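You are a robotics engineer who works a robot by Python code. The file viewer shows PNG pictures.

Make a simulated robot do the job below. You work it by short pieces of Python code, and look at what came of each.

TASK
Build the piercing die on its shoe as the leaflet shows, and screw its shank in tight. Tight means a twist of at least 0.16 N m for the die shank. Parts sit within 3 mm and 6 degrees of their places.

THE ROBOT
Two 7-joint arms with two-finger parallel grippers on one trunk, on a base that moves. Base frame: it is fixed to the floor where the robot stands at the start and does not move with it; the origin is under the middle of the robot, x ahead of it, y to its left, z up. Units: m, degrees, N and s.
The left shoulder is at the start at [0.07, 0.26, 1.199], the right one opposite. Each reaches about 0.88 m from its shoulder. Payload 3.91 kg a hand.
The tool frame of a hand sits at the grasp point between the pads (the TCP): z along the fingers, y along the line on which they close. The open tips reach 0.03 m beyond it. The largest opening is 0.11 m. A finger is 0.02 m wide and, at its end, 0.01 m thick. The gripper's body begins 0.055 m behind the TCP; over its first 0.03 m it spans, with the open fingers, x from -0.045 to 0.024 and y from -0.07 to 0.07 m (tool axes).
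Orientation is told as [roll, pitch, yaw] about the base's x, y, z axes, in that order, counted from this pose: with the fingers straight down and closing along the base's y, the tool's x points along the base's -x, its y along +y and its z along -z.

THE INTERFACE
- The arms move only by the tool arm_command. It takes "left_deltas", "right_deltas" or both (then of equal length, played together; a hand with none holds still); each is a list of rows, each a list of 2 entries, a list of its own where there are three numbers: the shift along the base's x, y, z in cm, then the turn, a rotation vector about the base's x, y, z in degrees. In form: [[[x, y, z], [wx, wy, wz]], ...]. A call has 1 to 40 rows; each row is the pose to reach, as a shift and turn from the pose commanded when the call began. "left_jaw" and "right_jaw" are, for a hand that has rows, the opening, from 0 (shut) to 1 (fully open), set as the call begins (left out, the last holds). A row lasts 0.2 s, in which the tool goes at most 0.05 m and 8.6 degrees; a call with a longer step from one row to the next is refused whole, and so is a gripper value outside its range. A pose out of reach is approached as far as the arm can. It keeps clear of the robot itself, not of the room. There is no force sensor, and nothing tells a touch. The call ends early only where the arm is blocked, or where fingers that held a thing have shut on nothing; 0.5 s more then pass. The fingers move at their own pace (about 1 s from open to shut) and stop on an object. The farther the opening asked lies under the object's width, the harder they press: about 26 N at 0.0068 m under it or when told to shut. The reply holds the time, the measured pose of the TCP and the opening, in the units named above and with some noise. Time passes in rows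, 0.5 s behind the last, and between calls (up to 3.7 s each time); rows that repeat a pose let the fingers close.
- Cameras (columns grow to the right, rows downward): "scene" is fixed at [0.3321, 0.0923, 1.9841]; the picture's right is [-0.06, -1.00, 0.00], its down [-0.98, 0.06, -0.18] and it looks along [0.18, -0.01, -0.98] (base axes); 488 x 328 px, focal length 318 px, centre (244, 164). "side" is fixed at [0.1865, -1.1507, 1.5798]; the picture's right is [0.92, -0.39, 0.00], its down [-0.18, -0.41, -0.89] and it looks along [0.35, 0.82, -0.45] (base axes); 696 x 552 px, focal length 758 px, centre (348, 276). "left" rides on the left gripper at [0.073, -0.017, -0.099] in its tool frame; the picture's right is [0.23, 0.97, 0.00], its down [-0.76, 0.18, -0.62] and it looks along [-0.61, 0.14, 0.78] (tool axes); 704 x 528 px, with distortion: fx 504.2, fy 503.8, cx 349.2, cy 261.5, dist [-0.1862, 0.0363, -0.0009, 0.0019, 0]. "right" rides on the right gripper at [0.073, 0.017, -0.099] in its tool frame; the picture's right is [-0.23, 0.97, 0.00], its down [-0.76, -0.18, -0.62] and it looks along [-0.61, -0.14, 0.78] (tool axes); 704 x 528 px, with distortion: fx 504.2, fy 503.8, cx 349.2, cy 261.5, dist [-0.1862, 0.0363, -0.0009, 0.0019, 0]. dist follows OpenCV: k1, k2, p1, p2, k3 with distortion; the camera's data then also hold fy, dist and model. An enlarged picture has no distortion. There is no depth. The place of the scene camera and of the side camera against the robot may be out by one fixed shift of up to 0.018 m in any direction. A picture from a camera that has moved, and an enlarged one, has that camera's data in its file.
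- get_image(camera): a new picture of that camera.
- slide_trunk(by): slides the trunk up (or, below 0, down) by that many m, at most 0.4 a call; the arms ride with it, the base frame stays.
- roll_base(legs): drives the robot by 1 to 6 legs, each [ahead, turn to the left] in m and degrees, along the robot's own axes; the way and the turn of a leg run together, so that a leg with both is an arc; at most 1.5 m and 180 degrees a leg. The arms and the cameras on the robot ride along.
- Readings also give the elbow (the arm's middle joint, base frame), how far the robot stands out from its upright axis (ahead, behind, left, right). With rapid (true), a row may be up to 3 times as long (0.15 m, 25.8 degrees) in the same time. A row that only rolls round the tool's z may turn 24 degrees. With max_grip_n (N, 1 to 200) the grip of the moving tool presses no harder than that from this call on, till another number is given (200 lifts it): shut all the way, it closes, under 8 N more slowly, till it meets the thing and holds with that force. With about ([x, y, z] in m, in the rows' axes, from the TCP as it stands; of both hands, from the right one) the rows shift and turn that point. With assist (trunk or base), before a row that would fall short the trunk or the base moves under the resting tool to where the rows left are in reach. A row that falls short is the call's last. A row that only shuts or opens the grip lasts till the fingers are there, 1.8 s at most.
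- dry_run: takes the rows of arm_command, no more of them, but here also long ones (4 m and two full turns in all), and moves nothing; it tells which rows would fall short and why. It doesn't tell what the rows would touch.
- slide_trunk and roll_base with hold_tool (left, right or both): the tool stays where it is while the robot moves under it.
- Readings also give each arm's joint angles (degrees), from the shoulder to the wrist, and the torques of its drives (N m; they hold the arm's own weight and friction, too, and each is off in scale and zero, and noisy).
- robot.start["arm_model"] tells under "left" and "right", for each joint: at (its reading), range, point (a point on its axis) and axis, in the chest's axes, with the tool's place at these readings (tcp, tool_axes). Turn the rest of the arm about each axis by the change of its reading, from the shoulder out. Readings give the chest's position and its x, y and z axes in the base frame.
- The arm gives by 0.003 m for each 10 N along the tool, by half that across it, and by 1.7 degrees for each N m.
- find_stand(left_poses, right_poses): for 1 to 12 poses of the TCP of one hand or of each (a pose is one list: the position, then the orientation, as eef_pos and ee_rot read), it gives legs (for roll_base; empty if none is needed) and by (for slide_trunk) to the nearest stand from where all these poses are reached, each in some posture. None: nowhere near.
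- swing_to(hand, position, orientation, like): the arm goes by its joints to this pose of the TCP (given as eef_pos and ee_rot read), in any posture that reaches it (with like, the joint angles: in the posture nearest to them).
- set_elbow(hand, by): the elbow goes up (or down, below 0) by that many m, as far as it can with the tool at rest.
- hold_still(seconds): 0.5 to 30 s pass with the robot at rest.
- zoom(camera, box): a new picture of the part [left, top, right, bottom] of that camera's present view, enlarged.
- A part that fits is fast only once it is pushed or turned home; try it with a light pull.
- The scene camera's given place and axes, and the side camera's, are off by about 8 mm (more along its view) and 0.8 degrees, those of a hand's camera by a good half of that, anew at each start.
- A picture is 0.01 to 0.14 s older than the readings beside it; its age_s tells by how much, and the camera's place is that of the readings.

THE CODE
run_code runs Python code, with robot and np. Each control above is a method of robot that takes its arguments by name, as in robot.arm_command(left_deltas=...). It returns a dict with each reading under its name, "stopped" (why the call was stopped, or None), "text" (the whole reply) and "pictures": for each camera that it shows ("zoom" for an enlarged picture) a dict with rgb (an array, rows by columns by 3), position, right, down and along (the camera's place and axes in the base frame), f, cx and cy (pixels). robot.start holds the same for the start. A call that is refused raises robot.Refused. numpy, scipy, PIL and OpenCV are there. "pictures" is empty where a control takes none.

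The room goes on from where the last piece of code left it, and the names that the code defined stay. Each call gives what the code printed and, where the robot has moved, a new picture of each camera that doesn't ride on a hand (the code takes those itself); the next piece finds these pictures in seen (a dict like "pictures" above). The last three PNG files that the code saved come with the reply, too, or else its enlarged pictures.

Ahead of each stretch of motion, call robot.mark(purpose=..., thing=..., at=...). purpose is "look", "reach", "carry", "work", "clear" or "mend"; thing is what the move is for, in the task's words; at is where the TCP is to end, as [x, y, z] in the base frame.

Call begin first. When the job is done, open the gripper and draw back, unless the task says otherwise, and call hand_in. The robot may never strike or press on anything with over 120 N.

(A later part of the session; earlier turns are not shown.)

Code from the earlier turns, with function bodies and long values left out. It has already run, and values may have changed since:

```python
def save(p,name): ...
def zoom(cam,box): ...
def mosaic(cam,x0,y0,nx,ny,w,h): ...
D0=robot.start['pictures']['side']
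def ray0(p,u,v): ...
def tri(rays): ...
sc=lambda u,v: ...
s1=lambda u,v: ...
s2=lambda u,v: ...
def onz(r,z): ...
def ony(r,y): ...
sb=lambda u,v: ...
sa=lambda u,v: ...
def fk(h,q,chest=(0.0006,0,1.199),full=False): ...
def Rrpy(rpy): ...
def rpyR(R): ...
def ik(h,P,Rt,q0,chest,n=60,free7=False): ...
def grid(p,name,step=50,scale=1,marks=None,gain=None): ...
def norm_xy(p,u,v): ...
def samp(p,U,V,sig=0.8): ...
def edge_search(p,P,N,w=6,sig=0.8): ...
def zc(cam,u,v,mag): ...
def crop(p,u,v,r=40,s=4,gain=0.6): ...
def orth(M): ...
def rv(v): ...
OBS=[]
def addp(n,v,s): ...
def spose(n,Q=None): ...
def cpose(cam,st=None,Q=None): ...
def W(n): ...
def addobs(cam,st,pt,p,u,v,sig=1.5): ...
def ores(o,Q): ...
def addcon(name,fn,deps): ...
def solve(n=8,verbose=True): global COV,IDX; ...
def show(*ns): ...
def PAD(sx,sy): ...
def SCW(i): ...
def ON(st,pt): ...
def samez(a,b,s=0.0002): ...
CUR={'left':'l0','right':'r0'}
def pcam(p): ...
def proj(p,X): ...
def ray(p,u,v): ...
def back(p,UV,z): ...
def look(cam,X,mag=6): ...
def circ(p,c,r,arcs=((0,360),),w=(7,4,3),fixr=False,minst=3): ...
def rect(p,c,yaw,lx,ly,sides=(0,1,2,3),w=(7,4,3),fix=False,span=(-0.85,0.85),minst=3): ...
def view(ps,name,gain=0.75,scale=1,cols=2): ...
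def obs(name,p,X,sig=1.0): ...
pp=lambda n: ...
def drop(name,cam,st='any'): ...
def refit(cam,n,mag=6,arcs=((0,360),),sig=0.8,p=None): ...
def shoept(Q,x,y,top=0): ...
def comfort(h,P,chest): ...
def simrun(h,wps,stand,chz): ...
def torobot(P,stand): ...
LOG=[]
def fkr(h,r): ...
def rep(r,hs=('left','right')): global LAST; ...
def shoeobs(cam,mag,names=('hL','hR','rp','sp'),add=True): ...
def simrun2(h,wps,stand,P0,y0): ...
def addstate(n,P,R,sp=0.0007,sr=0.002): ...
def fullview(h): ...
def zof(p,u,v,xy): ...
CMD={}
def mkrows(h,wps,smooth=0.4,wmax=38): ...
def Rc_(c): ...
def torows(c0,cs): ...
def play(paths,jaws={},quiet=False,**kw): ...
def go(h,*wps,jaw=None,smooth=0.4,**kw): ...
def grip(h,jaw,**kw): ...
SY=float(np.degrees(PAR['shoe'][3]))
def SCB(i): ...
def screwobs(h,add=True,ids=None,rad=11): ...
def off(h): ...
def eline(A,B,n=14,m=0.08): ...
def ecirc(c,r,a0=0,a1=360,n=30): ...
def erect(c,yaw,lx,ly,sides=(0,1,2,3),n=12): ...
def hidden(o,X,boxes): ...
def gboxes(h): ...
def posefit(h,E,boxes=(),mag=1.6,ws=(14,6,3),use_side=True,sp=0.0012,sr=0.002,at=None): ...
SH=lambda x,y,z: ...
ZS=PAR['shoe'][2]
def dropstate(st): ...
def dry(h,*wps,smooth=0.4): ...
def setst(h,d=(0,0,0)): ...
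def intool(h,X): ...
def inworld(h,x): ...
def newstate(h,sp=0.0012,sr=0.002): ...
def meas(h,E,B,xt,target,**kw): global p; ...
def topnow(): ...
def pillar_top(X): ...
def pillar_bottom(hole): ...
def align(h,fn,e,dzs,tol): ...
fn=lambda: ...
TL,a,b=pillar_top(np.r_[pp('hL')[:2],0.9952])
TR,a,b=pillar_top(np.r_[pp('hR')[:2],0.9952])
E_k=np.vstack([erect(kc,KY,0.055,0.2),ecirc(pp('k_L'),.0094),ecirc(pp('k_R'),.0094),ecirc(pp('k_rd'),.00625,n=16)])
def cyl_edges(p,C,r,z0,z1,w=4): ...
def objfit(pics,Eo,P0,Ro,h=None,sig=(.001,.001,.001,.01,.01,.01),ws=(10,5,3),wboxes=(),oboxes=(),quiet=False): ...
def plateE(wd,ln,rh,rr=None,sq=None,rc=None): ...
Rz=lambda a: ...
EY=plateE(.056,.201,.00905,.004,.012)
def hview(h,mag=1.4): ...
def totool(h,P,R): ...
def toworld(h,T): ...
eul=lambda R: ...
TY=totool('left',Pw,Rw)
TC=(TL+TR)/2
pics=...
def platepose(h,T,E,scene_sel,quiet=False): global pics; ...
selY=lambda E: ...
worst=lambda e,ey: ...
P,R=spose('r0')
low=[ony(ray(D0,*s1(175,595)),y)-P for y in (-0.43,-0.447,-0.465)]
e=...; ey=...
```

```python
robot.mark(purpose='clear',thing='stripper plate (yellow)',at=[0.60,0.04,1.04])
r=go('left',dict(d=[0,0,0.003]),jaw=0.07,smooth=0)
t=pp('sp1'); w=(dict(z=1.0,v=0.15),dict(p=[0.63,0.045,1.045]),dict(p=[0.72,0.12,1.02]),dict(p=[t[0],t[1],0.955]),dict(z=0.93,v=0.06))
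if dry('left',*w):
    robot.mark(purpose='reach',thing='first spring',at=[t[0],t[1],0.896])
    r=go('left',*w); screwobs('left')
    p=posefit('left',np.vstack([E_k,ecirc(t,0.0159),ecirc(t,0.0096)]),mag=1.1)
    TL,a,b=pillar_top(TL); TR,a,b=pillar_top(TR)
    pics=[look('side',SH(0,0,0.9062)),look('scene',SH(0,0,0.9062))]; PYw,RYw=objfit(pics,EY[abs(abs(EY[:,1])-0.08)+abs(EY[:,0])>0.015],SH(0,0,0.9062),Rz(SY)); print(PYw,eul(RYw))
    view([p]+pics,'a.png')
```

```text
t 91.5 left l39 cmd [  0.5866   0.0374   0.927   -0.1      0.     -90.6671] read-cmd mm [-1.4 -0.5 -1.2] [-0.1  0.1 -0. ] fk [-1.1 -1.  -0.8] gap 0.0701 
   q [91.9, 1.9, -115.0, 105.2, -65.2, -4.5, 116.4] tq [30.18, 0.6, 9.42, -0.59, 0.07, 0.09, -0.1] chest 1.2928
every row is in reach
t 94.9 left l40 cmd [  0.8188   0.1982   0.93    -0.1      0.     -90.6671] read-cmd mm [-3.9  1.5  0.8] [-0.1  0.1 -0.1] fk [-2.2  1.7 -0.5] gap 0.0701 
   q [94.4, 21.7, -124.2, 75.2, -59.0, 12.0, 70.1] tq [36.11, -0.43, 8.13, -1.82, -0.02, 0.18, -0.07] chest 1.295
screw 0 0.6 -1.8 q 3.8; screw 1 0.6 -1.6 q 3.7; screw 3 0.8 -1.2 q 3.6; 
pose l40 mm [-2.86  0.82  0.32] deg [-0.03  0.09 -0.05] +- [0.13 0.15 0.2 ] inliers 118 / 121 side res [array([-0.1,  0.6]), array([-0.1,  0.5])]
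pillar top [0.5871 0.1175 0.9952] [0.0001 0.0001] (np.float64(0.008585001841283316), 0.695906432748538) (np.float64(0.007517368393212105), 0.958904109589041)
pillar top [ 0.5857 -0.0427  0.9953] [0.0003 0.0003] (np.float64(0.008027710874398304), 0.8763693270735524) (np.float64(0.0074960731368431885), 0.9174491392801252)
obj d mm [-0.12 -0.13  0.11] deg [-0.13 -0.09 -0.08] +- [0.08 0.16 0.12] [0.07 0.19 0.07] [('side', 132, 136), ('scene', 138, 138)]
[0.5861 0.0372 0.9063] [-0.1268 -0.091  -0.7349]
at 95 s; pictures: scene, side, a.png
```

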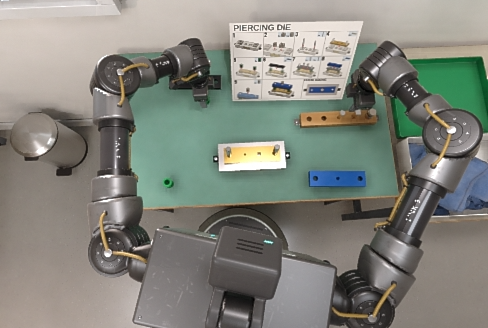

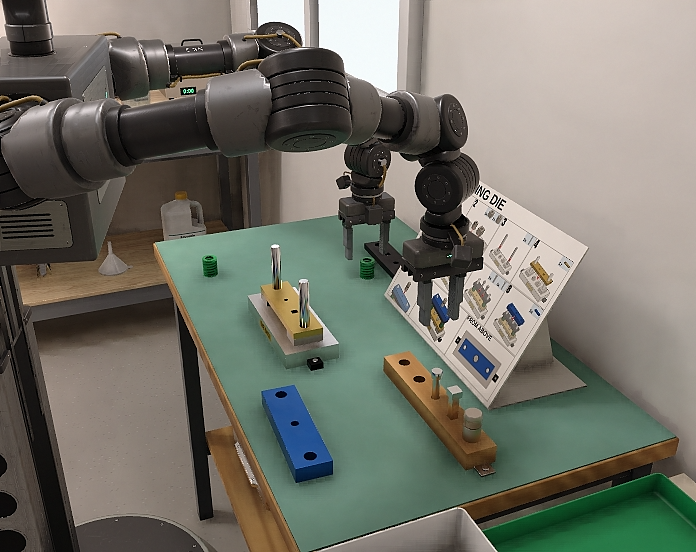

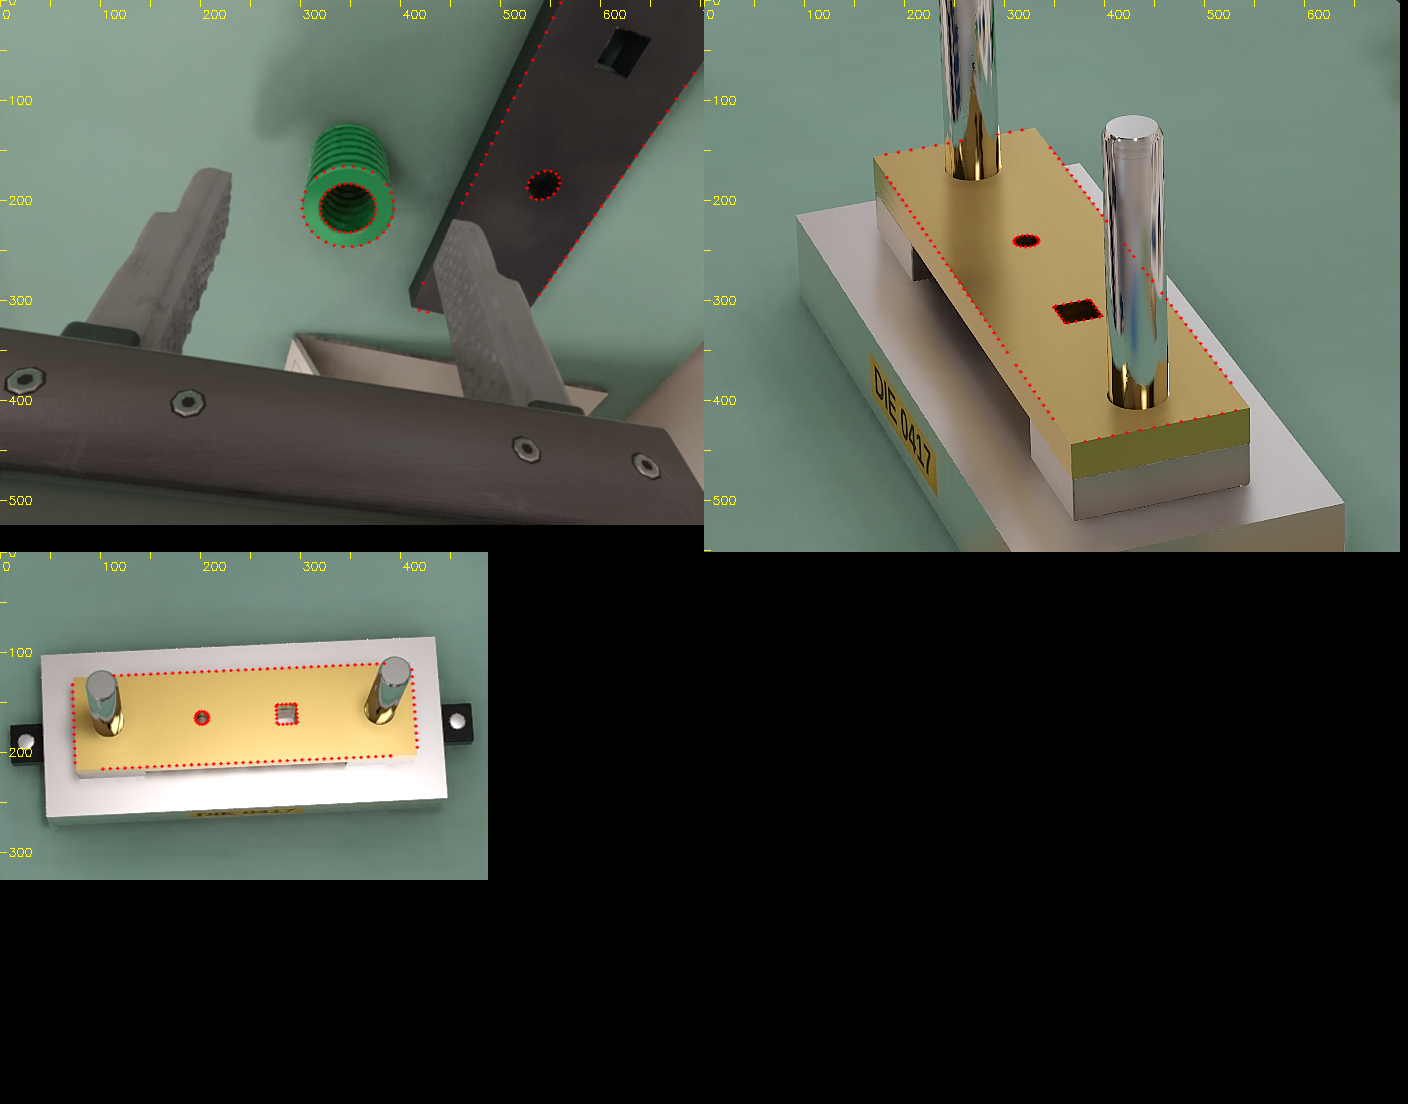

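```python
r=go('left',dict(d=[0.0025,-0.0007,-0.015],v=0.07),dict(z=0.896,v=0.06),jaw=0.05); r=grip('left',0); screwobs('left')
p=posefit('left',E_k,mag=1.1)
ESP=np.vstack([ecirc([0,0,0],0.0159,n=40),ecirc([0,0,0],0.0096)])
a=look('left',pp('sp1'),2.2); Pw,Rw=objfit([a],ESP,pp('sp1'),np.eye(3),'left',sig=(.002,.002,.0003,.001,.001,.0001),ws=(16,8,3)); TS=totool('left',Pw,Rw); print(TS[0])
tg=TR-Rc_(CMD['left'])@np.r_[TS[0][:2],0]+[0.0008,0,0]
robot.mark(purpose='carry',thing='first spring',at=[tg[0],tg[1],0.9525])
w=(dict(d=[-0.005,0,0.04],v=0.12),dict(p=[0.70,0.06,1.06]),dict(p=[tg[0]+0.015,tg[1]+0.012,1.068]),dict(p=[tg[0],tg[1],1.06],v=0.06),dict(z=1.047,v=0.03))
if dry('left',*w):
    r=go('left',*w); q=screwobs('left')
    E_yw=np.vstack([erect(PYw,SY,.056,.201)]); BS=[([-.017,-.017,.006],[.017,.017,.048])]
    p=posefit('left',np.vstack([E_yw,erect(PYw+Rz(SY)@[0,-.025,0],SY,.012,.012,n=5),ecirc(PYw+Rz(SY)@[0,.025,0],.004,n=12),erect(SH(0,0,ZS),SY,0.1,0.24,(0,2))]),BS)
    P0,R0_=toworld('left',TS); pics=[look('left',P0+[0,0,-0.01],2.2),look('side',P0)]
    ES2={'left':np.vstack([ESP,ecirc([0,0,-0.0395],0.0159,40,140,12)]),'side':np.vstack([ESP,ecirc([0,0,-0.0395],0.0159,190,320,16)])}
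    Pw,Rw=objfit(pics,ES2,P0,R0_,'left',sig=(.002,.002,.001,.01,.004,.0001)); print('top',Pw-TR,'bottom',Pw+Rw@[0,0,-.0395]-TR,eul(Rw))
    view([p,q]+pics,'a.png')
```

```text
t 96.3 left l41 cmd [  0.8213   0.1975   0.896   -0.1      0.     -90.6671] read-cmd mm [-1.5  0.   0.4] [-0.1  0.1 -0.1] fk [-1.3  0.2 -0.7] gap 0.0502 
   q [90.3, 20.0, -124.8, 70.3, -56.8, 11.5, 68.1] tq [36.32, 0.32, 7.51, -1.12, 0.0, 0.1, -0.07] chest 1.295
t 97.3 left l42 cmd [  0.8213   0.1975   0.896   -0.1      0.     -90.6671] read-cmd mm [-1.8  0.4  0.1] [-0.1  0.2 -0.1] fk [-1.4  0.7 -0.7] gap 0.0313 
   q [90.3, 20.0, -124.8, 70.3, -56.9, 11.5, 68.1] tq [36.11, -0.47, 7.28, -1.12, 0.01, 0.1, 0.02] chest 1.295
screw 0 0.6 -0.6 q 3.9; screw 1 0.4 -0.2 q 3.8; screw 3 0.8 0.2 q 3.7; 
pose l42 mm [-1.69 -0.03 -0.12] deg [-0.02  0.11 -0.05] +- [0.17 0.23 0.23] inliers 75 / 76 side res [array([-0.4,  0.6]), array([-0.1,  0.3])]
obj d mm [0.82 0.09 0.06] deg [ 0. -0.  0.] +- [0.06 0.15 0.21] [0.06 0.06 0.01] [('left', 55, 56)]
[0.0008 0.     0.007 ]
every row is in reach
t 101.1 left l43 cmd [  0.5865  -0.0435   1.047   -0.1      0.     -90.6671] read-cmd mm [ 0.5 -0.9  0.9] [ 0.   0.1 -0. ] fk [-0.5 -1.4  0.6] gap 0.0313 
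   q [106.3, -7.4, -108.1, 96.4, -68.0, 13.8, 118.4] tq [30.23, 2.03, 9.7, -1.59, 0.02, 0.04, -0.04] chest 1.2944
screw 0 1.0 -1.0 q 3.7; screw 1 1.2 -1.0 q 3.5; screw 3 1.6 -1.0 q 3.5; 
pose l43 mm [ 0.25 -0.82  0.61] deg [-0.03  0.02 -0.02] +- [0.15 0.29 0.24] inliers 57 / 57 side res [array([0.3, 0.1]), array([0.1, 0.1])]
obj d mm [-0.08  0.19  0.4 ] deg [-0.54 -0.04  0.  ] +- [0.06 0.06 0.07] [0.14 0.17 0.01] [('left', 60, 64), ('side', 53, 61)]
top [ 0.001  -0.0006  0.0457] bottom [ 0.0011 -0.001   0.0062] [-0.5581 -0.1352  0.0293]
at 101 s; pictures: scene, side, a.png
```

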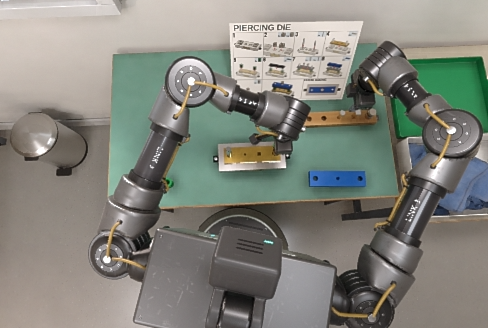

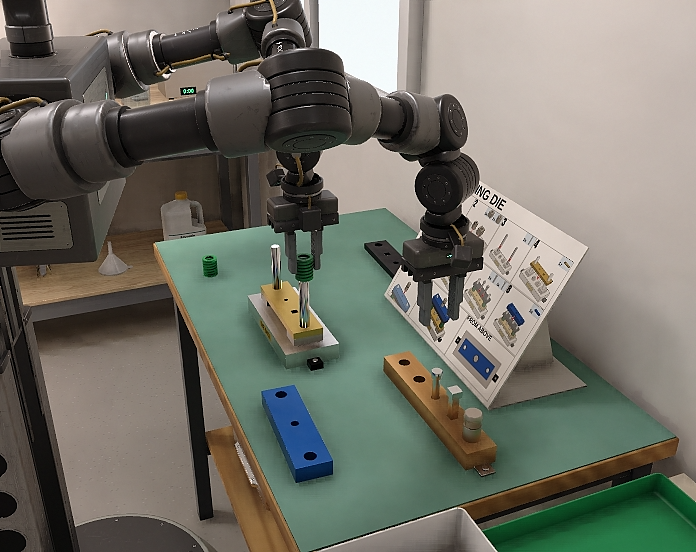

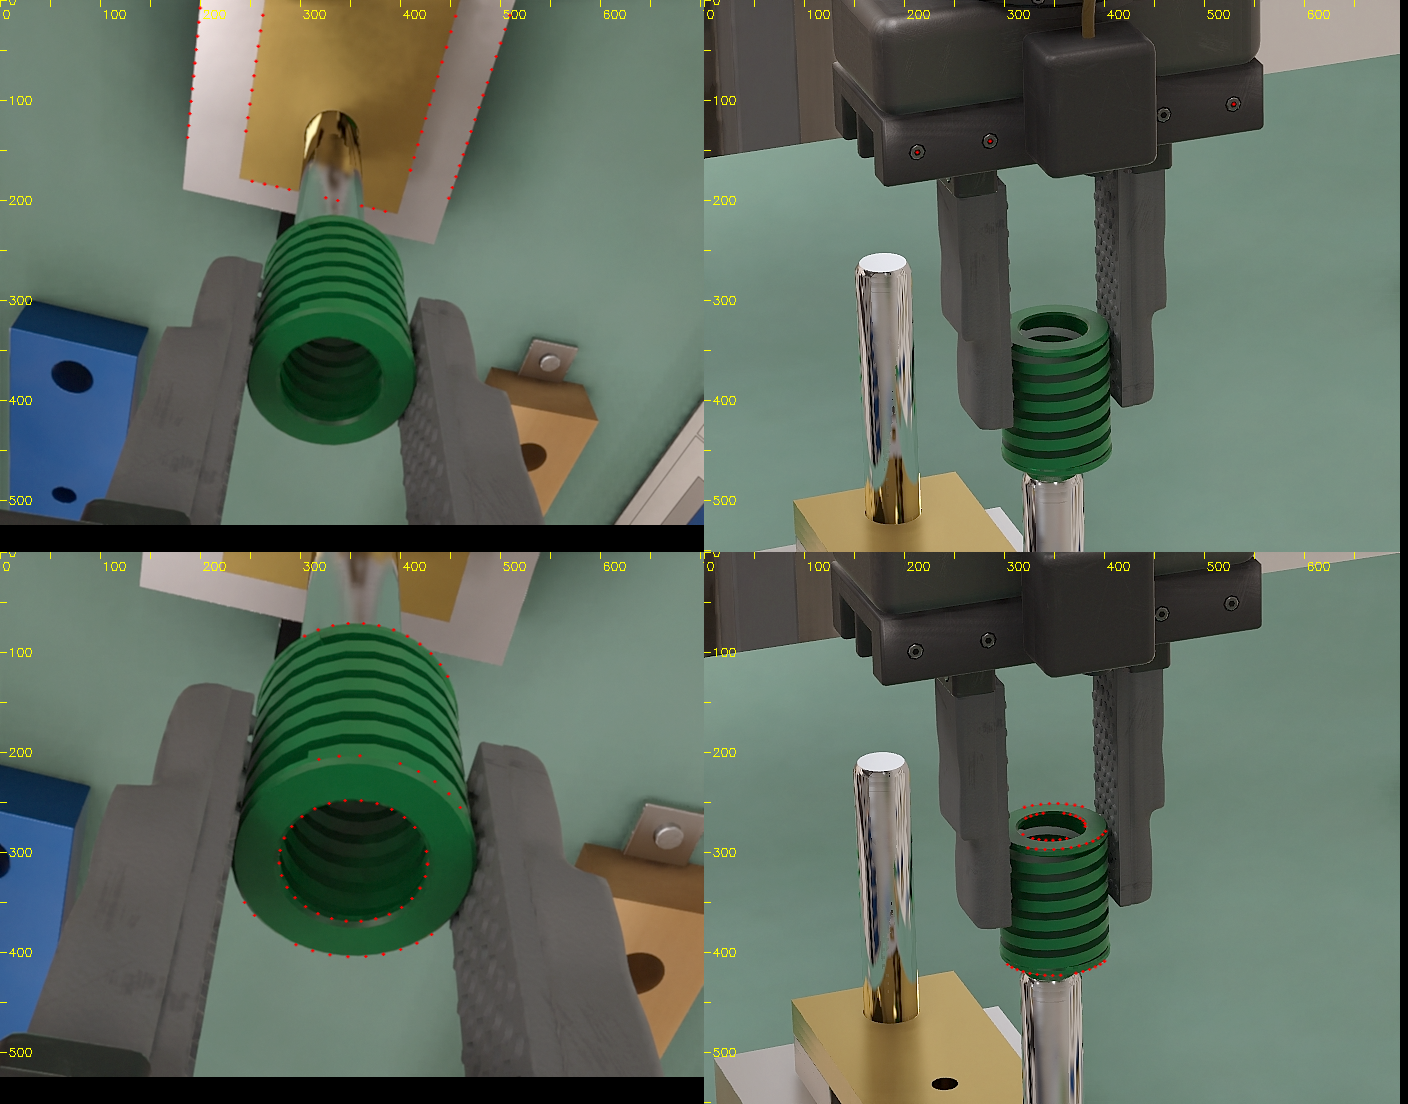

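```python
sb_tool=intool('left',Pw+Rw@[0,0,-.0395]+[0,0.0002,0])
E5=np.vstack([E_yw,erect(PYw+Rz(SY)@[0,-.025,0],SY,.012,.012,n=5),ecirc(PYw+Rz(SY)@[0,.025,0],.004,n=12),erect(SH(0,0,ZS),SY,0.1,0.24,(0,2))])
def springdown(T):
    fn=lambda:meas('left',E5,BS,sb_tool,T)
    e=inworld('left',sb_tool)-T
    e,ok=align('left',fn,e,(e[2]-0.0025,0.001),0.0007)
    if not ok: return
    go('left',dict(d=[-e[0]*.8,-e[1]*.8,-e[2]+0.001],v=0.02),dict(d=[0,0,-0.009],v=0.02),smooth=0.1); e=fn()
    if e[2]<-0.0055:
        zf=CMD['left'][2]+0.9063-(T[2]+e[2])
        go('left',dict(d=[-e[0]*.8,-e[1]*.8,-0.01],v=0.04),dict(z=zf+0.008,v=0.07),dict(z=zf-0.002,v=0.025),smooth=0.2); e=fn(); print('spring bottom z',T[2]+e[2])
springdown(TR)
view([p,look('side',TR-[0,0,0.04])],'a.png')
```

```text
t 102.0 left l44 cmd [  0.5854  -0.0427   1.0433  -0.1      0.     -90.6671] read-cmd mm [ 0.6 -1.3 -0.2] [ 0.   0.1 -0. ] fk [-0.4 -2.2  0.6] gap 0.0313 
   q [105.9, -7.5, -108.3, 96.5, -67.9, 13.3, 118.6] tq [29.82, 2.97, 9.78, -1.29, -0.01, 0.16, -0.07] chest 1.2944
screw 0 0.2 -0.2 q 3.7; screw 1 0.0 0.0 q 3.8; screw 3 0.4 -0.4 q 3.5; 
pose l44 mm [ 0.13 -1.7   0.06] deg [-0.02  0.   -0.01] +- [0.15 0.28 0.24] inliers 59 / 60 side res [array([0. , 0.1]), array([ 0.3, -0.1])]
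err mm [-0.11 -0.87  1.95]
t 102.6 left l45 cmd [  0.5855  -0.0418   1.0423  -0.1      0.     -90.6671] read-cmd mm [-0.8 -0.9  0.4] [ 0.   0.1 -0. ] fk [-1.  -1.4  0.7] gap 0.0313 
   q [105.8, -7.3, -108.3, 96.9, -67.9, 13.1, 118.8] tq [30.63, 3.45, 9.85, -1.37, 0.02, 0.18, -0.12] chest 1.2944
screw 0 0.4 0.2 q 3.7; screw 1 0.2 0.2 q 3.5; screw 3 0.6 0.0 q 3.4; 
pose l45 mm [-0.42 -0.92  0.33] deg [-0.03  0.01 -0.01] +- [0.18 0.56 0.29] inliers 52 / 54 side res [array([-0., -0.]), array([0.2, 0. ])]
err mm [-0.56  0.78  1.21]
at 103 s; pictures: scene, side, a.png
```

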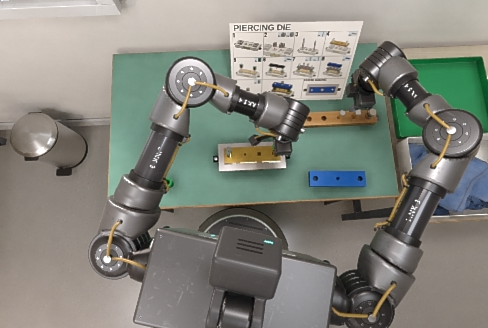

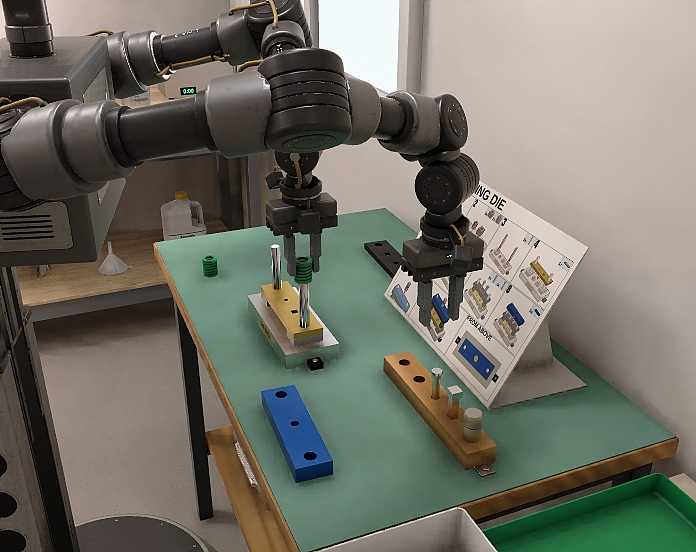

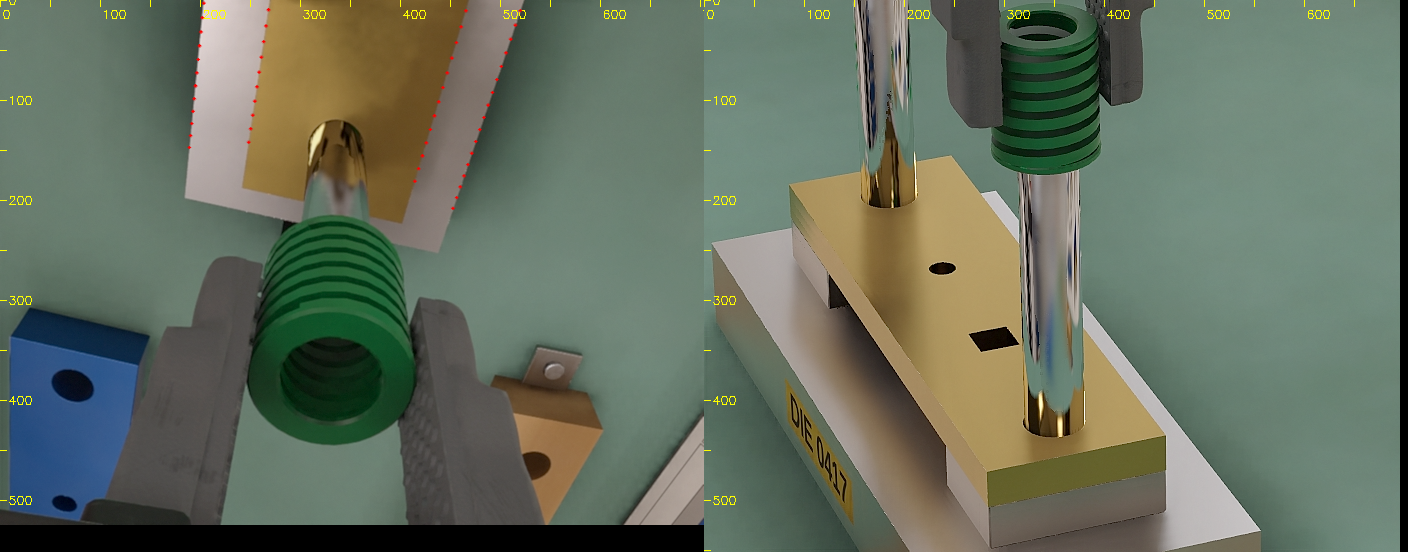

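```python
E_blue=np.vstack([erect(pp('b_C'),-3.68,.055,.2),ecirc(pp('b_L'),.0095),ecirc(pp('b_C'),.0063),ecirc(pp('b_R'),.0095)])
E5=np.vstack([E5,E_blue])
def springdown(T):
    fn=lambda:meas('left',E5,BS,sb_tool,T)
    e=fn()
    e,ok=align('left',fn,e,(e[2]-0.0025,),0.0011)
    if not ok: return
    go('left',dict(d=[-e[0]*.6,-e[1]*.6,-e[2]+0.001],v=0.02,t=0.2),dict(d=[0,0,-0.009],v=0.02),smooth=0.1); e=fn()
    if e[2]<-0.0055:
        zf=CMD['left'][2]+0.9063-(T[2]+e[2])
        go('left',dict(d=[-e[0]*.8,-e[1]*.8,-0.01],v=0.04),dict(z=zf+0.008,v=0.07),dict(z=zf-0.002,v=0.025),smooth=0.2); e=fn(); print('spring bottom z',T[2]+e[2])
def screwobs_once(h,_f=screwobs):
    OBS[:]=[o for o in OBS if not o['name'].endswith('@'+CUR[h])]; return _f(h)
screwobs=screwobs_once
springdown(TR)
view([p,look('side',TR-[0,0,0.04])],'a.png')
```

```text
screw 0 0.0 0.2 q 3.6; screw 1 -0.4 0.2 q 3.4; screw 3 0.4 0.0 q 3.4; 
pose l45 mm [-0.41 -0.9   0.26] deg [-0.03  0.02 -0.03] +- [0.16 0.36 0.25] inliers 111 / 113 side res [array([-0. , -0.1]), array([ 0.5, -0. ])]
err mm [-0.55  0.79  1.15]
t 103.8 left l46 cmd [  0.5859  -0.0423   1.0331  -0.1      0.     -90.6671] read-cmd mm [-1.4  0.4 -0.1] [ 0.   0.1 -0. ] fk [-1.9 -1.1  1.2] gap 0.0313 
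   q [104.8, -7.5, -108.8, 96.7, -67.6, 12.1, 118.7] tq [29.95, 1.97, 9.03, -1.18, 0.05, 0.03, -0.12] chest 1.2944
screw 0 2.0 -2.2 q 3.6; screw 1 1.6 -2.4 q 3.5; screw 3 2.2 -2.2 q 3.6; 
pose l46 mm [-1.03  0.03  0.65] deg [-0.02  0.03 -0.06] +- [0.15 0.35 0.24] inliers 110 / 112 side res [array([-0.2, -0.1]), array([0.3, 0.3])]
err mm [-0.85  1.25 -7.61]
t 105.9 left l47 cmd [  0.5865  -0.0433   0.9497  -0.1      0.     -90.6671] read-cmd mm [-1.1 -1.4  3.9] [-0.1  0.1 -0. ] fk [-1.1 -1.6  3. ] gap 0.0313 
   q [95.8, -9.6, -115.3, 91.5, -63.4, 5.0, 115.5] tq [27.15, 0.82, 7.17, -1.23, -0.26, 0.23, -0.2] chest 1.2958
screw 0 -2.0 1.6 q 3.9; screw 1 -2.4 1.4 q 3.9; screw 3 -1.4 1.4 q 3.8; 
pose l47 mm [-1.31 -1.9   3.52] deg [-0.11 -0.02 -0.04] +- [0.11 0.3  0.21] inliers 55 / 66 side res [array([0.3, 0.5]), array([0.9, 0.7])]
err mm [ -0.41  -1.74 -88.16]
spring bottom z 0.9071634218183476
at 106 s; pictures: scene, side, a.png
```

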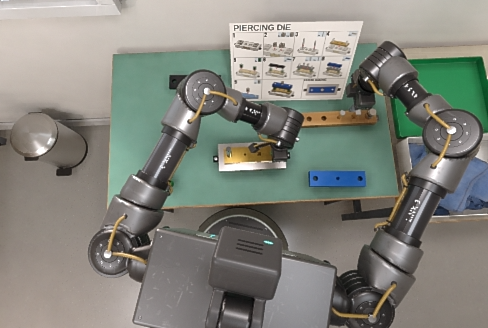

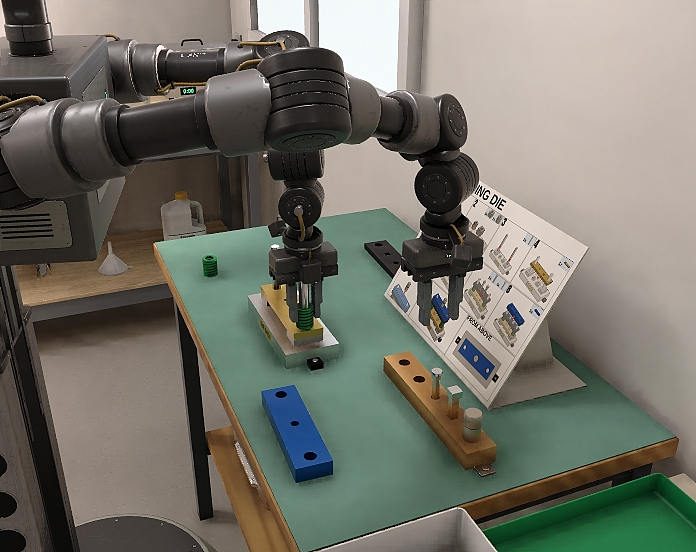

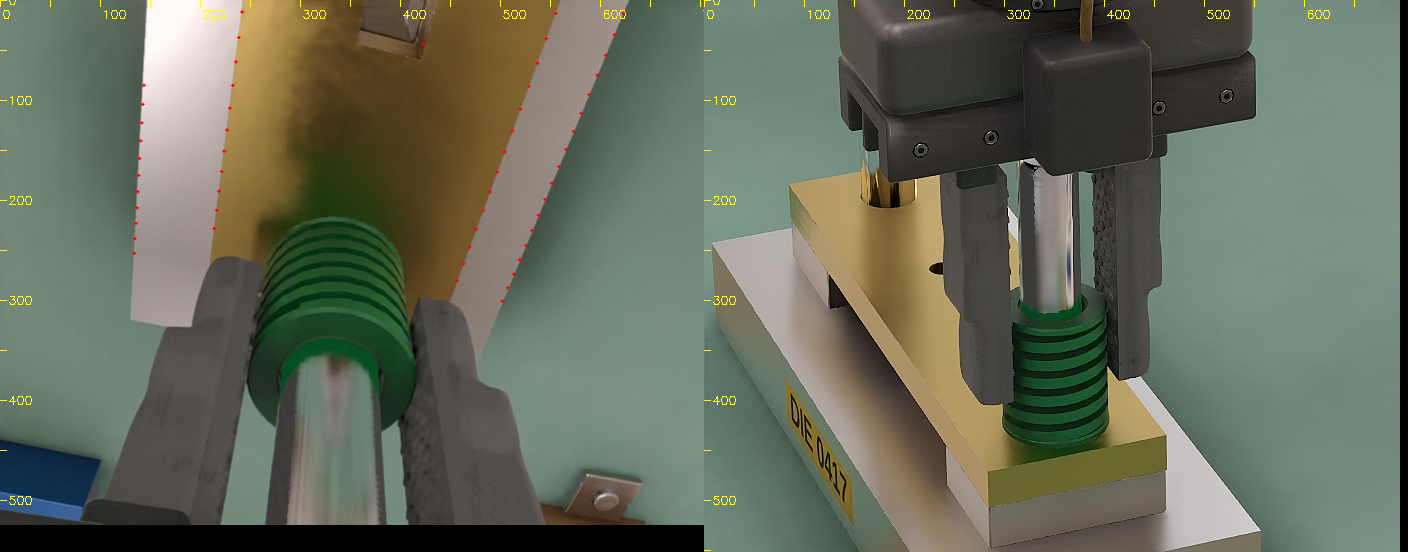

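```python
robot.mark(purpose='clear',thing='first spring',at=[0.586,-0.043,1.05])
r=go('left',dict(d=[0,0.0007,0.003]),jaw=0.052,smooth=0)
def trunk(by):
    global LAST
    r=robot.slide_trunk(by=by); LAST=r; LOG.append(r); print('trunk',r['stopped'],r['chest position'])
    for h in CMD:
        CMD[h][2]+=by; newstate(h); print(h,((np.array(r[h+'_eef_pos'])-CMD[h][:3])*1000).round(1))
trunk(0.095)
t=pp('sp2'); w=(dict(p=[0.575,0.12,1.05]),dict(p=[0.55,0.24,1.02]),dict(p=[t[0]+0.003,t[1]-0.005,0.955],v=0.16),dict(p=[t[0],t[1],0.93],v=0.06))
if dry('left',*w):
    robot.mark(purpose='reach',thing='second spring',at=[t[0],t[1],0.896])
    r=go('left',*w); q=screwobs('left')
    p=posefit('left',ESP+np.r_[t,0,0,0],mag=1.6,sp=0.002)
    view([p,q],'a.png')
```

```text
t 106.7 left l48 cmd [  0.5865  -0.0426   0.9527  -0.1      0.     -90.6671] read-cmd mm [-1.6 -1.3 -1.3] [-0.1  0.1 -0. ] fk [-1.9 -1.5 -0.2] gap 0.0521 
   q [95.8, -9.5, -115.2, 91.9, -63.5, 4.8, 115.8] tq [30.12, 0.94, 9.1, -1.53, -0.1, 0.01, -0.1] chest 1.2955
trunk None [0.1704, 0.1147, 1.3898]
left [-1.7 -0.6 -1.1]
right [-0.3  0.1 -1.5]
every row is in reach
t 112.0 left l50 cmd [  0.5063   0.342    0.93    -0.1      0.     -90.6671] read-cmd mm [-1.5  0.  -0.4] [-0.1  0.1 -0.1] fk [-1.  0. -1.] gap 0.0521 
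   q [72.3, 48.0, -125.1, 133.2, -58.5, -40.6, 91.7] tq [20.11, 3.02, 5.57, 2.43, 0.08, 0.04, -0.07] chest 1.3894
screw 0 -3.0 0.2 q 4.0; screw 1 -2.8 0.0 q 3.6; screw 3 -2.6 0.2 q 3.4; 
pose l50 mm [-1.5   0.39 -0.44] deg [-0.    0.03  0.01] +- [0.1  0.13 0.22] inliers 66 / 68 side res [array([0.1, 0.2]), array([-0.2,  0.5])]
at 112 s; pictures: scene, side, a.png
```

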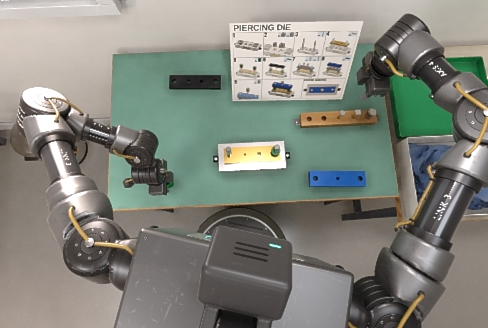

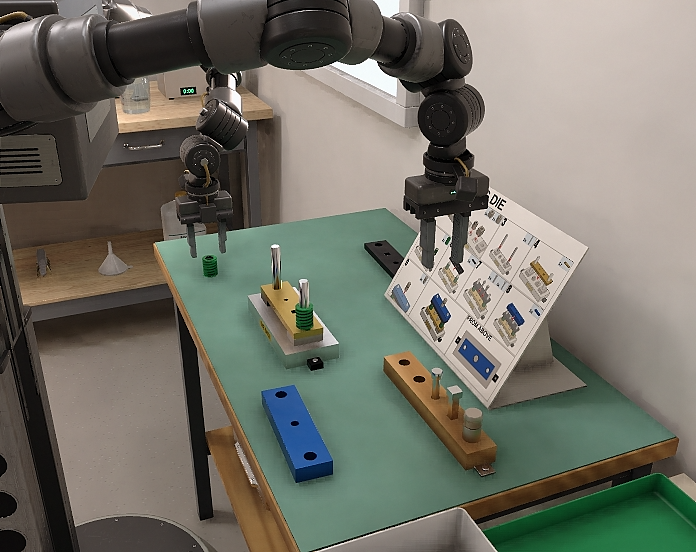

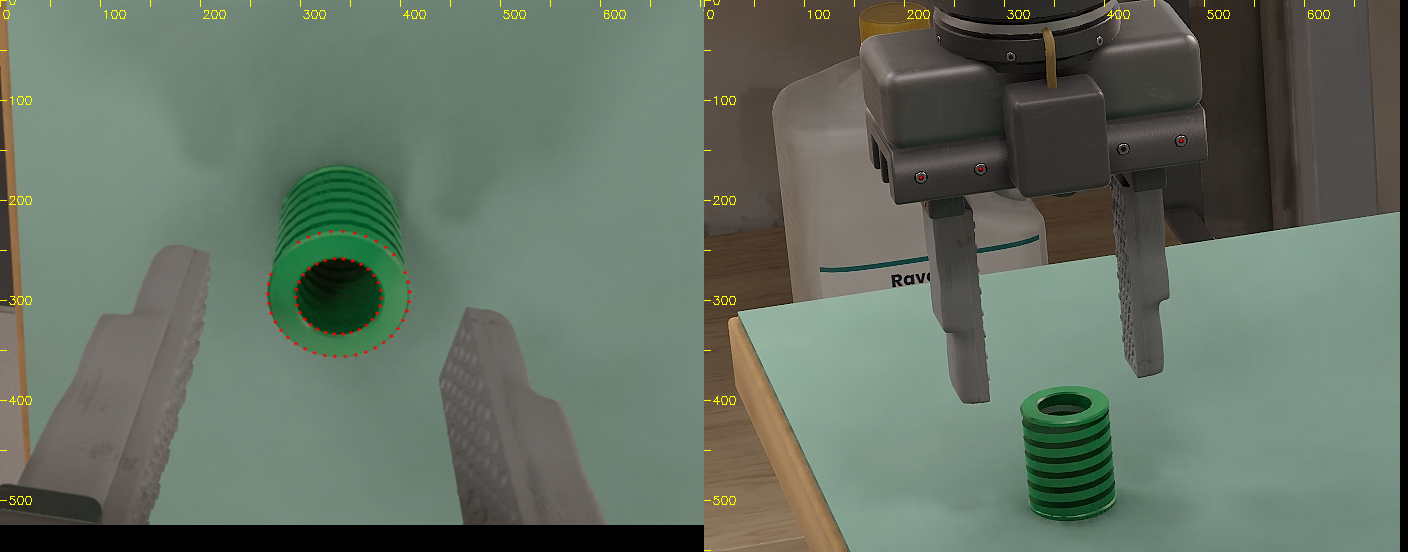

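```python
TL,a,b=pillar_top(TL); TR,a,b=pillar_top(TR)
r=go('left',dict(d=[0.0013,-0.0003,-0.015],v=0.07),dict(z=0.896,v=0.06)); r=grip('left',0); screwobs('left')
p=posefit('left',ESP+np.r_[pp('sp2'),0,0,0],mag=1.6)
a=look('left',pp('sp2'),2.2); Pw,Rw=objfit([a],ESP,pp('sp2'),np.eye(3),'left',sig=(.002,.002,.0003,.001,.001,.0001),ws=(16,8,3)); TS=totool('left',Pw,Rw); print(TS[0])
tg=TL-Rc_(CMD['left'])@np.r_[TS[0][:2],0]+[0.0008,0.0004,0]
robot.mark(purpose='carry',thing='second spring',at=[tg[0],tg[1],0.9525])
w=(dict(d=[0.003,-0.005,0.04],v=0.12),dict(p=[0.565,0.21,1.055],v=0.18),dict(p=[tg[0]-0.003,tg[1]+0.02,1.068],v=0.16),dict(p=[tg[0],tg[1],1.06],v=0.06),dict(z=1.047,v=0.03))
if dry('left',*w):
    r=go('left',*w); q=screwobs('left')
    E5=np.vstack([E_yw,erect(PYw+Rz(SY)@[0,-.025,0],SY,.012,.012,n=5),ecirc(PYw+Rz(SY)@[0,.025,0],.004,n=12),erect(SH(0,0,ZS),SY,0.1,0.24,(0,1,2))])
    p=posefit('left',E5,BS)
    P0,R0_=toworld('left',TS); pics=[look('left',P0+[0,0,-0.01],2.2),look('side',P0)]
    Pw,Rw=objfit(pics,ES2,P0,R0_,'left',sig=(.002,.002,.001,.01,.004,.0001)); print('top',Pw-TL,'bottom',Pw+Rw@[0,0,-.0395]-TL,eul(Rw))
    view([p,q]+pics,'a.png')
```

```text
pillar top [0.5869 0.1174 0.9952] [0.0002 0.0002] (np.float64(0.008757078335404681), 0.8896940418679549) (np.float64(0.007508854570993527), 0.9724151234567903)
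pillar top [ 0.5854 -0.0427  0.9954] [0.0002 0.0002] (np.float64(0.008009057634131263), 0.8898809523809524) (np.float64(0.00749644029610869), 0.9311424100156493)
t 113.4 left l51 cmd [  0.5076   0.3417   0.896   -0.1      0.     -90.6671] read-cmd mm [-3.2  0.1  0.7] [-0.1  0.1 -0.1] fk [-3.4 -1.7 -0.2] gap 0.0521 
   q [66.9, 47.8, -124.0, 127.4, -53.4, -41.9, 84.6] tq [18.64, 4.36, 5.38, 2.68, -0.01, 0.13, -0.04] chest 1.3894
t 114.4 left l52 cmd [  0.5076   0.3417   0.896   -0.1      0.     -90.6671] read-cmd mm [-2.9  0.3  0.4] [-0.1  0.1 -0.1] fk [-3.9 -0.9 -0.8] gap 0.0311 
   q [66.8, 47.9, -124.0, 127.3, -53.3, -41.8, 84.4] tq [19.73, 3.98, 5.26, 2.71, -0.06, -0.03, -0.03] chest 1.3894
screw 0 1.2 -0.2 q 3.6; screw 1 1.4 -0.2 q 3.6; screw 3 1.6 0.2 q 3.1; 
pose l52 mm [-1.89 -0.28  0.09] deg [-0.01 -0.22 -0.2 ] +- [0.13 0.15 0.2 ] inliers 37 / 56 side res [array([ 2.9, -0.4]), array([ 2.6, -0.6])]
obj d mm [-0.51  0.22  0.21] deg [-0. -0.  0.] +- [0.06 0.15 0.21] [0.06 0.06 0.01] [('left', 54, 56)]
[0.0008 0.     0.007 ]
every row is in reach
t 118.1 left l53 cmd [  0.5877   0.117    1.047   -0.1      0.     -90.6671] read-cmd mm [-2.7 -0.5  0.5] [-0.1  0.1 -0.1] fk [-2.7  1.   0. ] gap 0.0311 
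   q [93.9, 14.2, -112.3, 120.2, -69.4, -7.3, 118.5] tq [30.0, -0.11, 8.47, 0.17, -0.07, -0.01, 0.09] chest 1.3847
screw 0 3.4 0.2 q 3.8; screw 1 3.4 0.2 q 3.5; screw 3 3.6 0.4 q 3.9; 
pose l53 mm [-1.74 -0.21 -0.07] deg [-0.02  0.03 -0.12] +- [0.16 0.26 0.24] inliers 81 / 92 side res [array([-0.2,  0.1]), array([-0.1,  0.2])]
obj d mm [-0.04  0.06  0.22] deg [-0.39 -0.13  0.  ] +- [0.05 0.06 0.07] [0.14 0.17 0.01] [('left', 66, 68), ('side', 58, 59)]
top [-0.001   0.0002  0.0449] bottom [-0.0011 -0.      0.0054] [-0.4113  0.1168  0.0777]
at 118 s; pictures: scene, side, a.png
```

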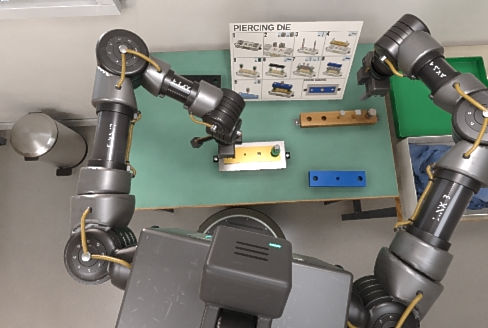

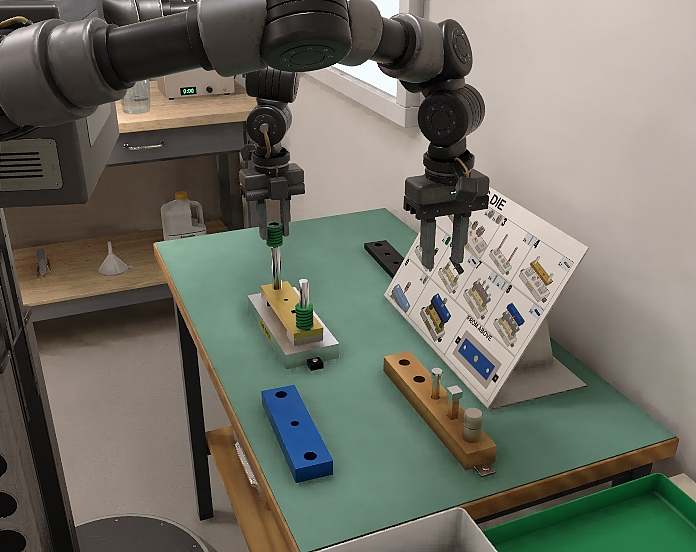

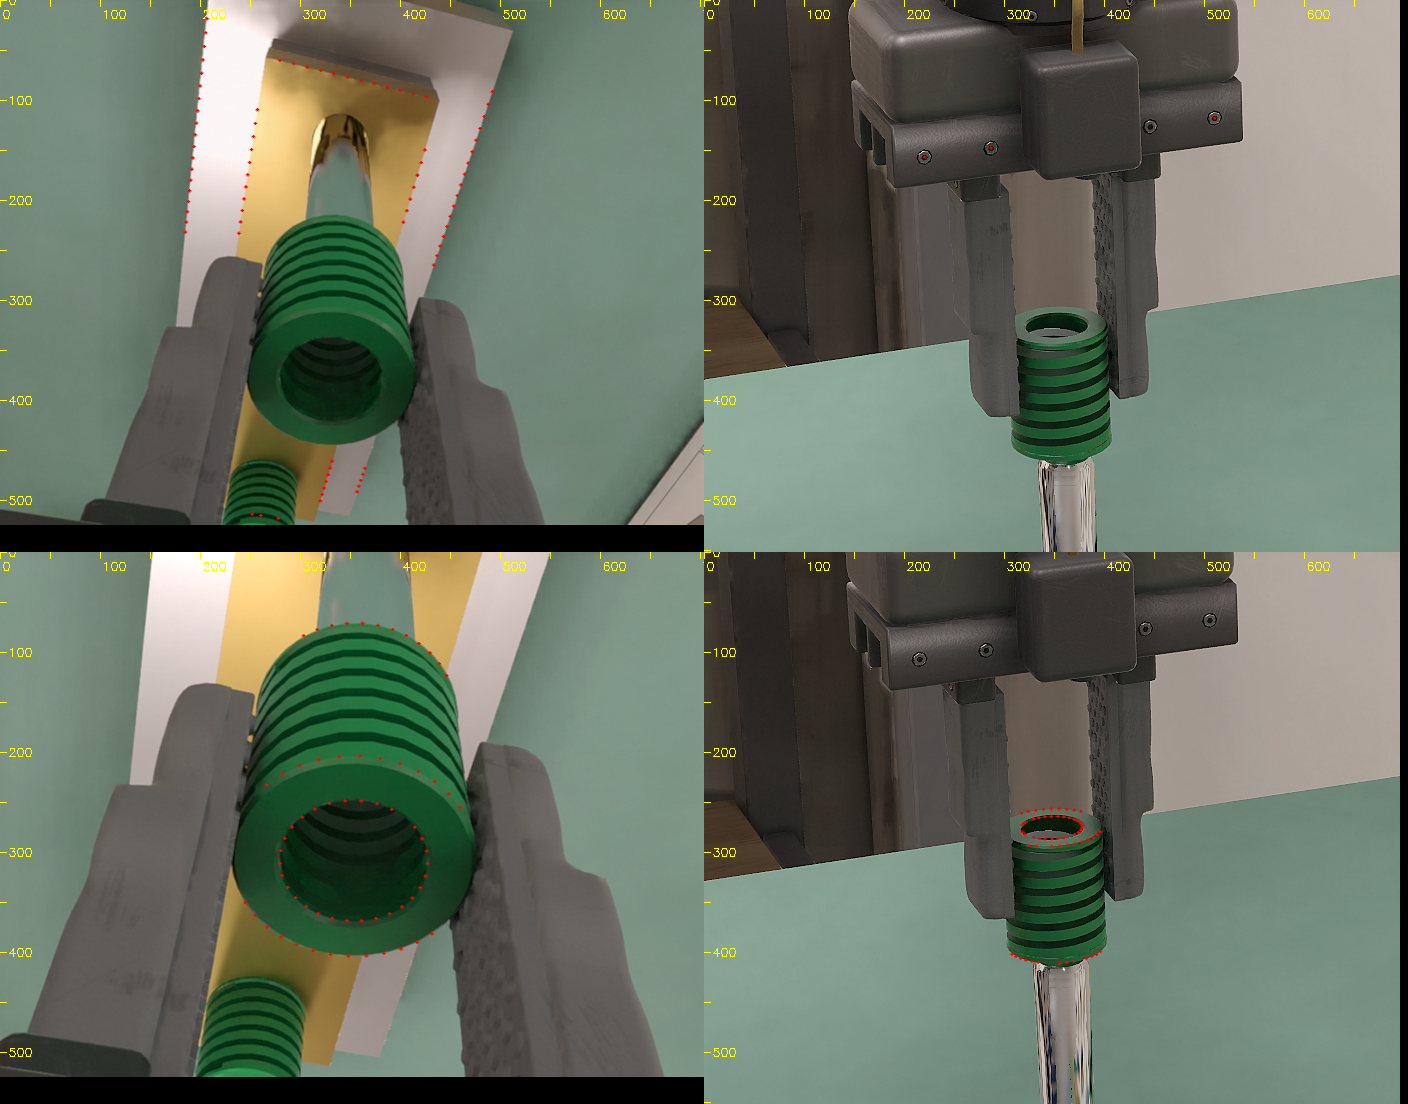

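```python
sb_tool=intool('left',Pw+Rw@[0,0,-.0395]+[0,0.0002,0])
fn=lambda:meas('left',E5,BS,sb_tool,TL)
go('left',dict(d=[0.0009,-0.0001,-0.003],v=0.015),dict(d=[0,0,-0.0105],v=0.02),smooth=0.1); e=fn()
if e[2]<-0.0055:
    rem=TL[2]+e[2]-0.9068
    trunk(-round(rem-0.003,3)); e=fn()
    go('left',dict(d=[-e[0]*.5,-e[1]*.5,0.9068-(TL[2]+e[2])-0.002],v=0.02),smooth=0.1); e=fn(); print('spring bottom z',TL[2]+e[2])
view([p,look('side',TL-[0,0,0.04])],'a.png')
```

```text
t 119.4 left l54 cmd [  0.5886   0.1169   1.0335  -0.1      0.     -90.6671] read-cmd mm [-0.7 -0.7  0.1] [-0.1  0.1 -0.1] fk [-2.8  1.3  0.9] gap 0.0311 
   q [92.3, 14.2, -113.0, 119.0, -68.9, -8.8, 117.2] tq [29.88, 0.32, 9.31, 0.77, 0.03, 0.04, -0.08] chest 1.3847
screw 0 0.2 -1.4 q 3.9; screw 1 0.2 -1.4 q 3.4; screw 3 0.4 -1.2 q 3.8; 
pose l54 mm [-1.55  0.32  0.45] deg [-0.03  0.01 -0.14] +- [0.15 0.24 0.24] inliers 80 / 89 side res [array([-0.1,  0.2]), array([-0. ,  0.3])]
err mm [ 0.04  0.58 -7.61]
trunk None [0.1682, 0.117, 1.3067]
left [-2.2  0.   1.5]
right [-2.6  0.6 -1.2]
screw 0 -0.2 -3.2 q 3.7; screw 1 -0.2 -2.8 q 3.5; screw 3 0.4 -3.2 q 3.5; 
pose l55 mm [-1.96  0.28  1.38] deg [-0.07 -0.03 -0.07] +- [0.12 0.14 0.21] inliers 55 / 66 side res [array([0.4, 0.6]), array([0.4, 0.1])]
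err mm [ -0.33   0.5  -84.67]
t 121.7 left l56 cmd [  0.5887   0.1166   0.9497  -0.1      0.     -90.6671] read-cmd mm [-2.  -0.5  3.3] [-0.1  0.1 -0.1] fk [-1.9  1.9  2.4] gap 0.0311 
   q [91.8, 14.1, -113.4, 118.3, -68.6, -9.1, 116.6] tq [26.65, 0.08, 7.57, -0.13, 0.21, 0.0, -0.08] chest 1.3069
screw 0 1.2 -1.4 q 3.7; screw 1 1.6 -1.4 q 3.4; screw 3 2.0 -1.2 q 3.6; 
pose l56 mm [-1.41  0.12  3.13] deg [-0.04 -0.01 -0.1 ] +- [0.12 0.14 0.21] inliers 54 / 62 side res [array([0.5, 0.3]), array([-0. ,  0.3])]
err mm [  0.36   0.11 -88.69]
spring bottom z 0.9065436592082549
at 122 s; pictures: scene, side, a.png
```

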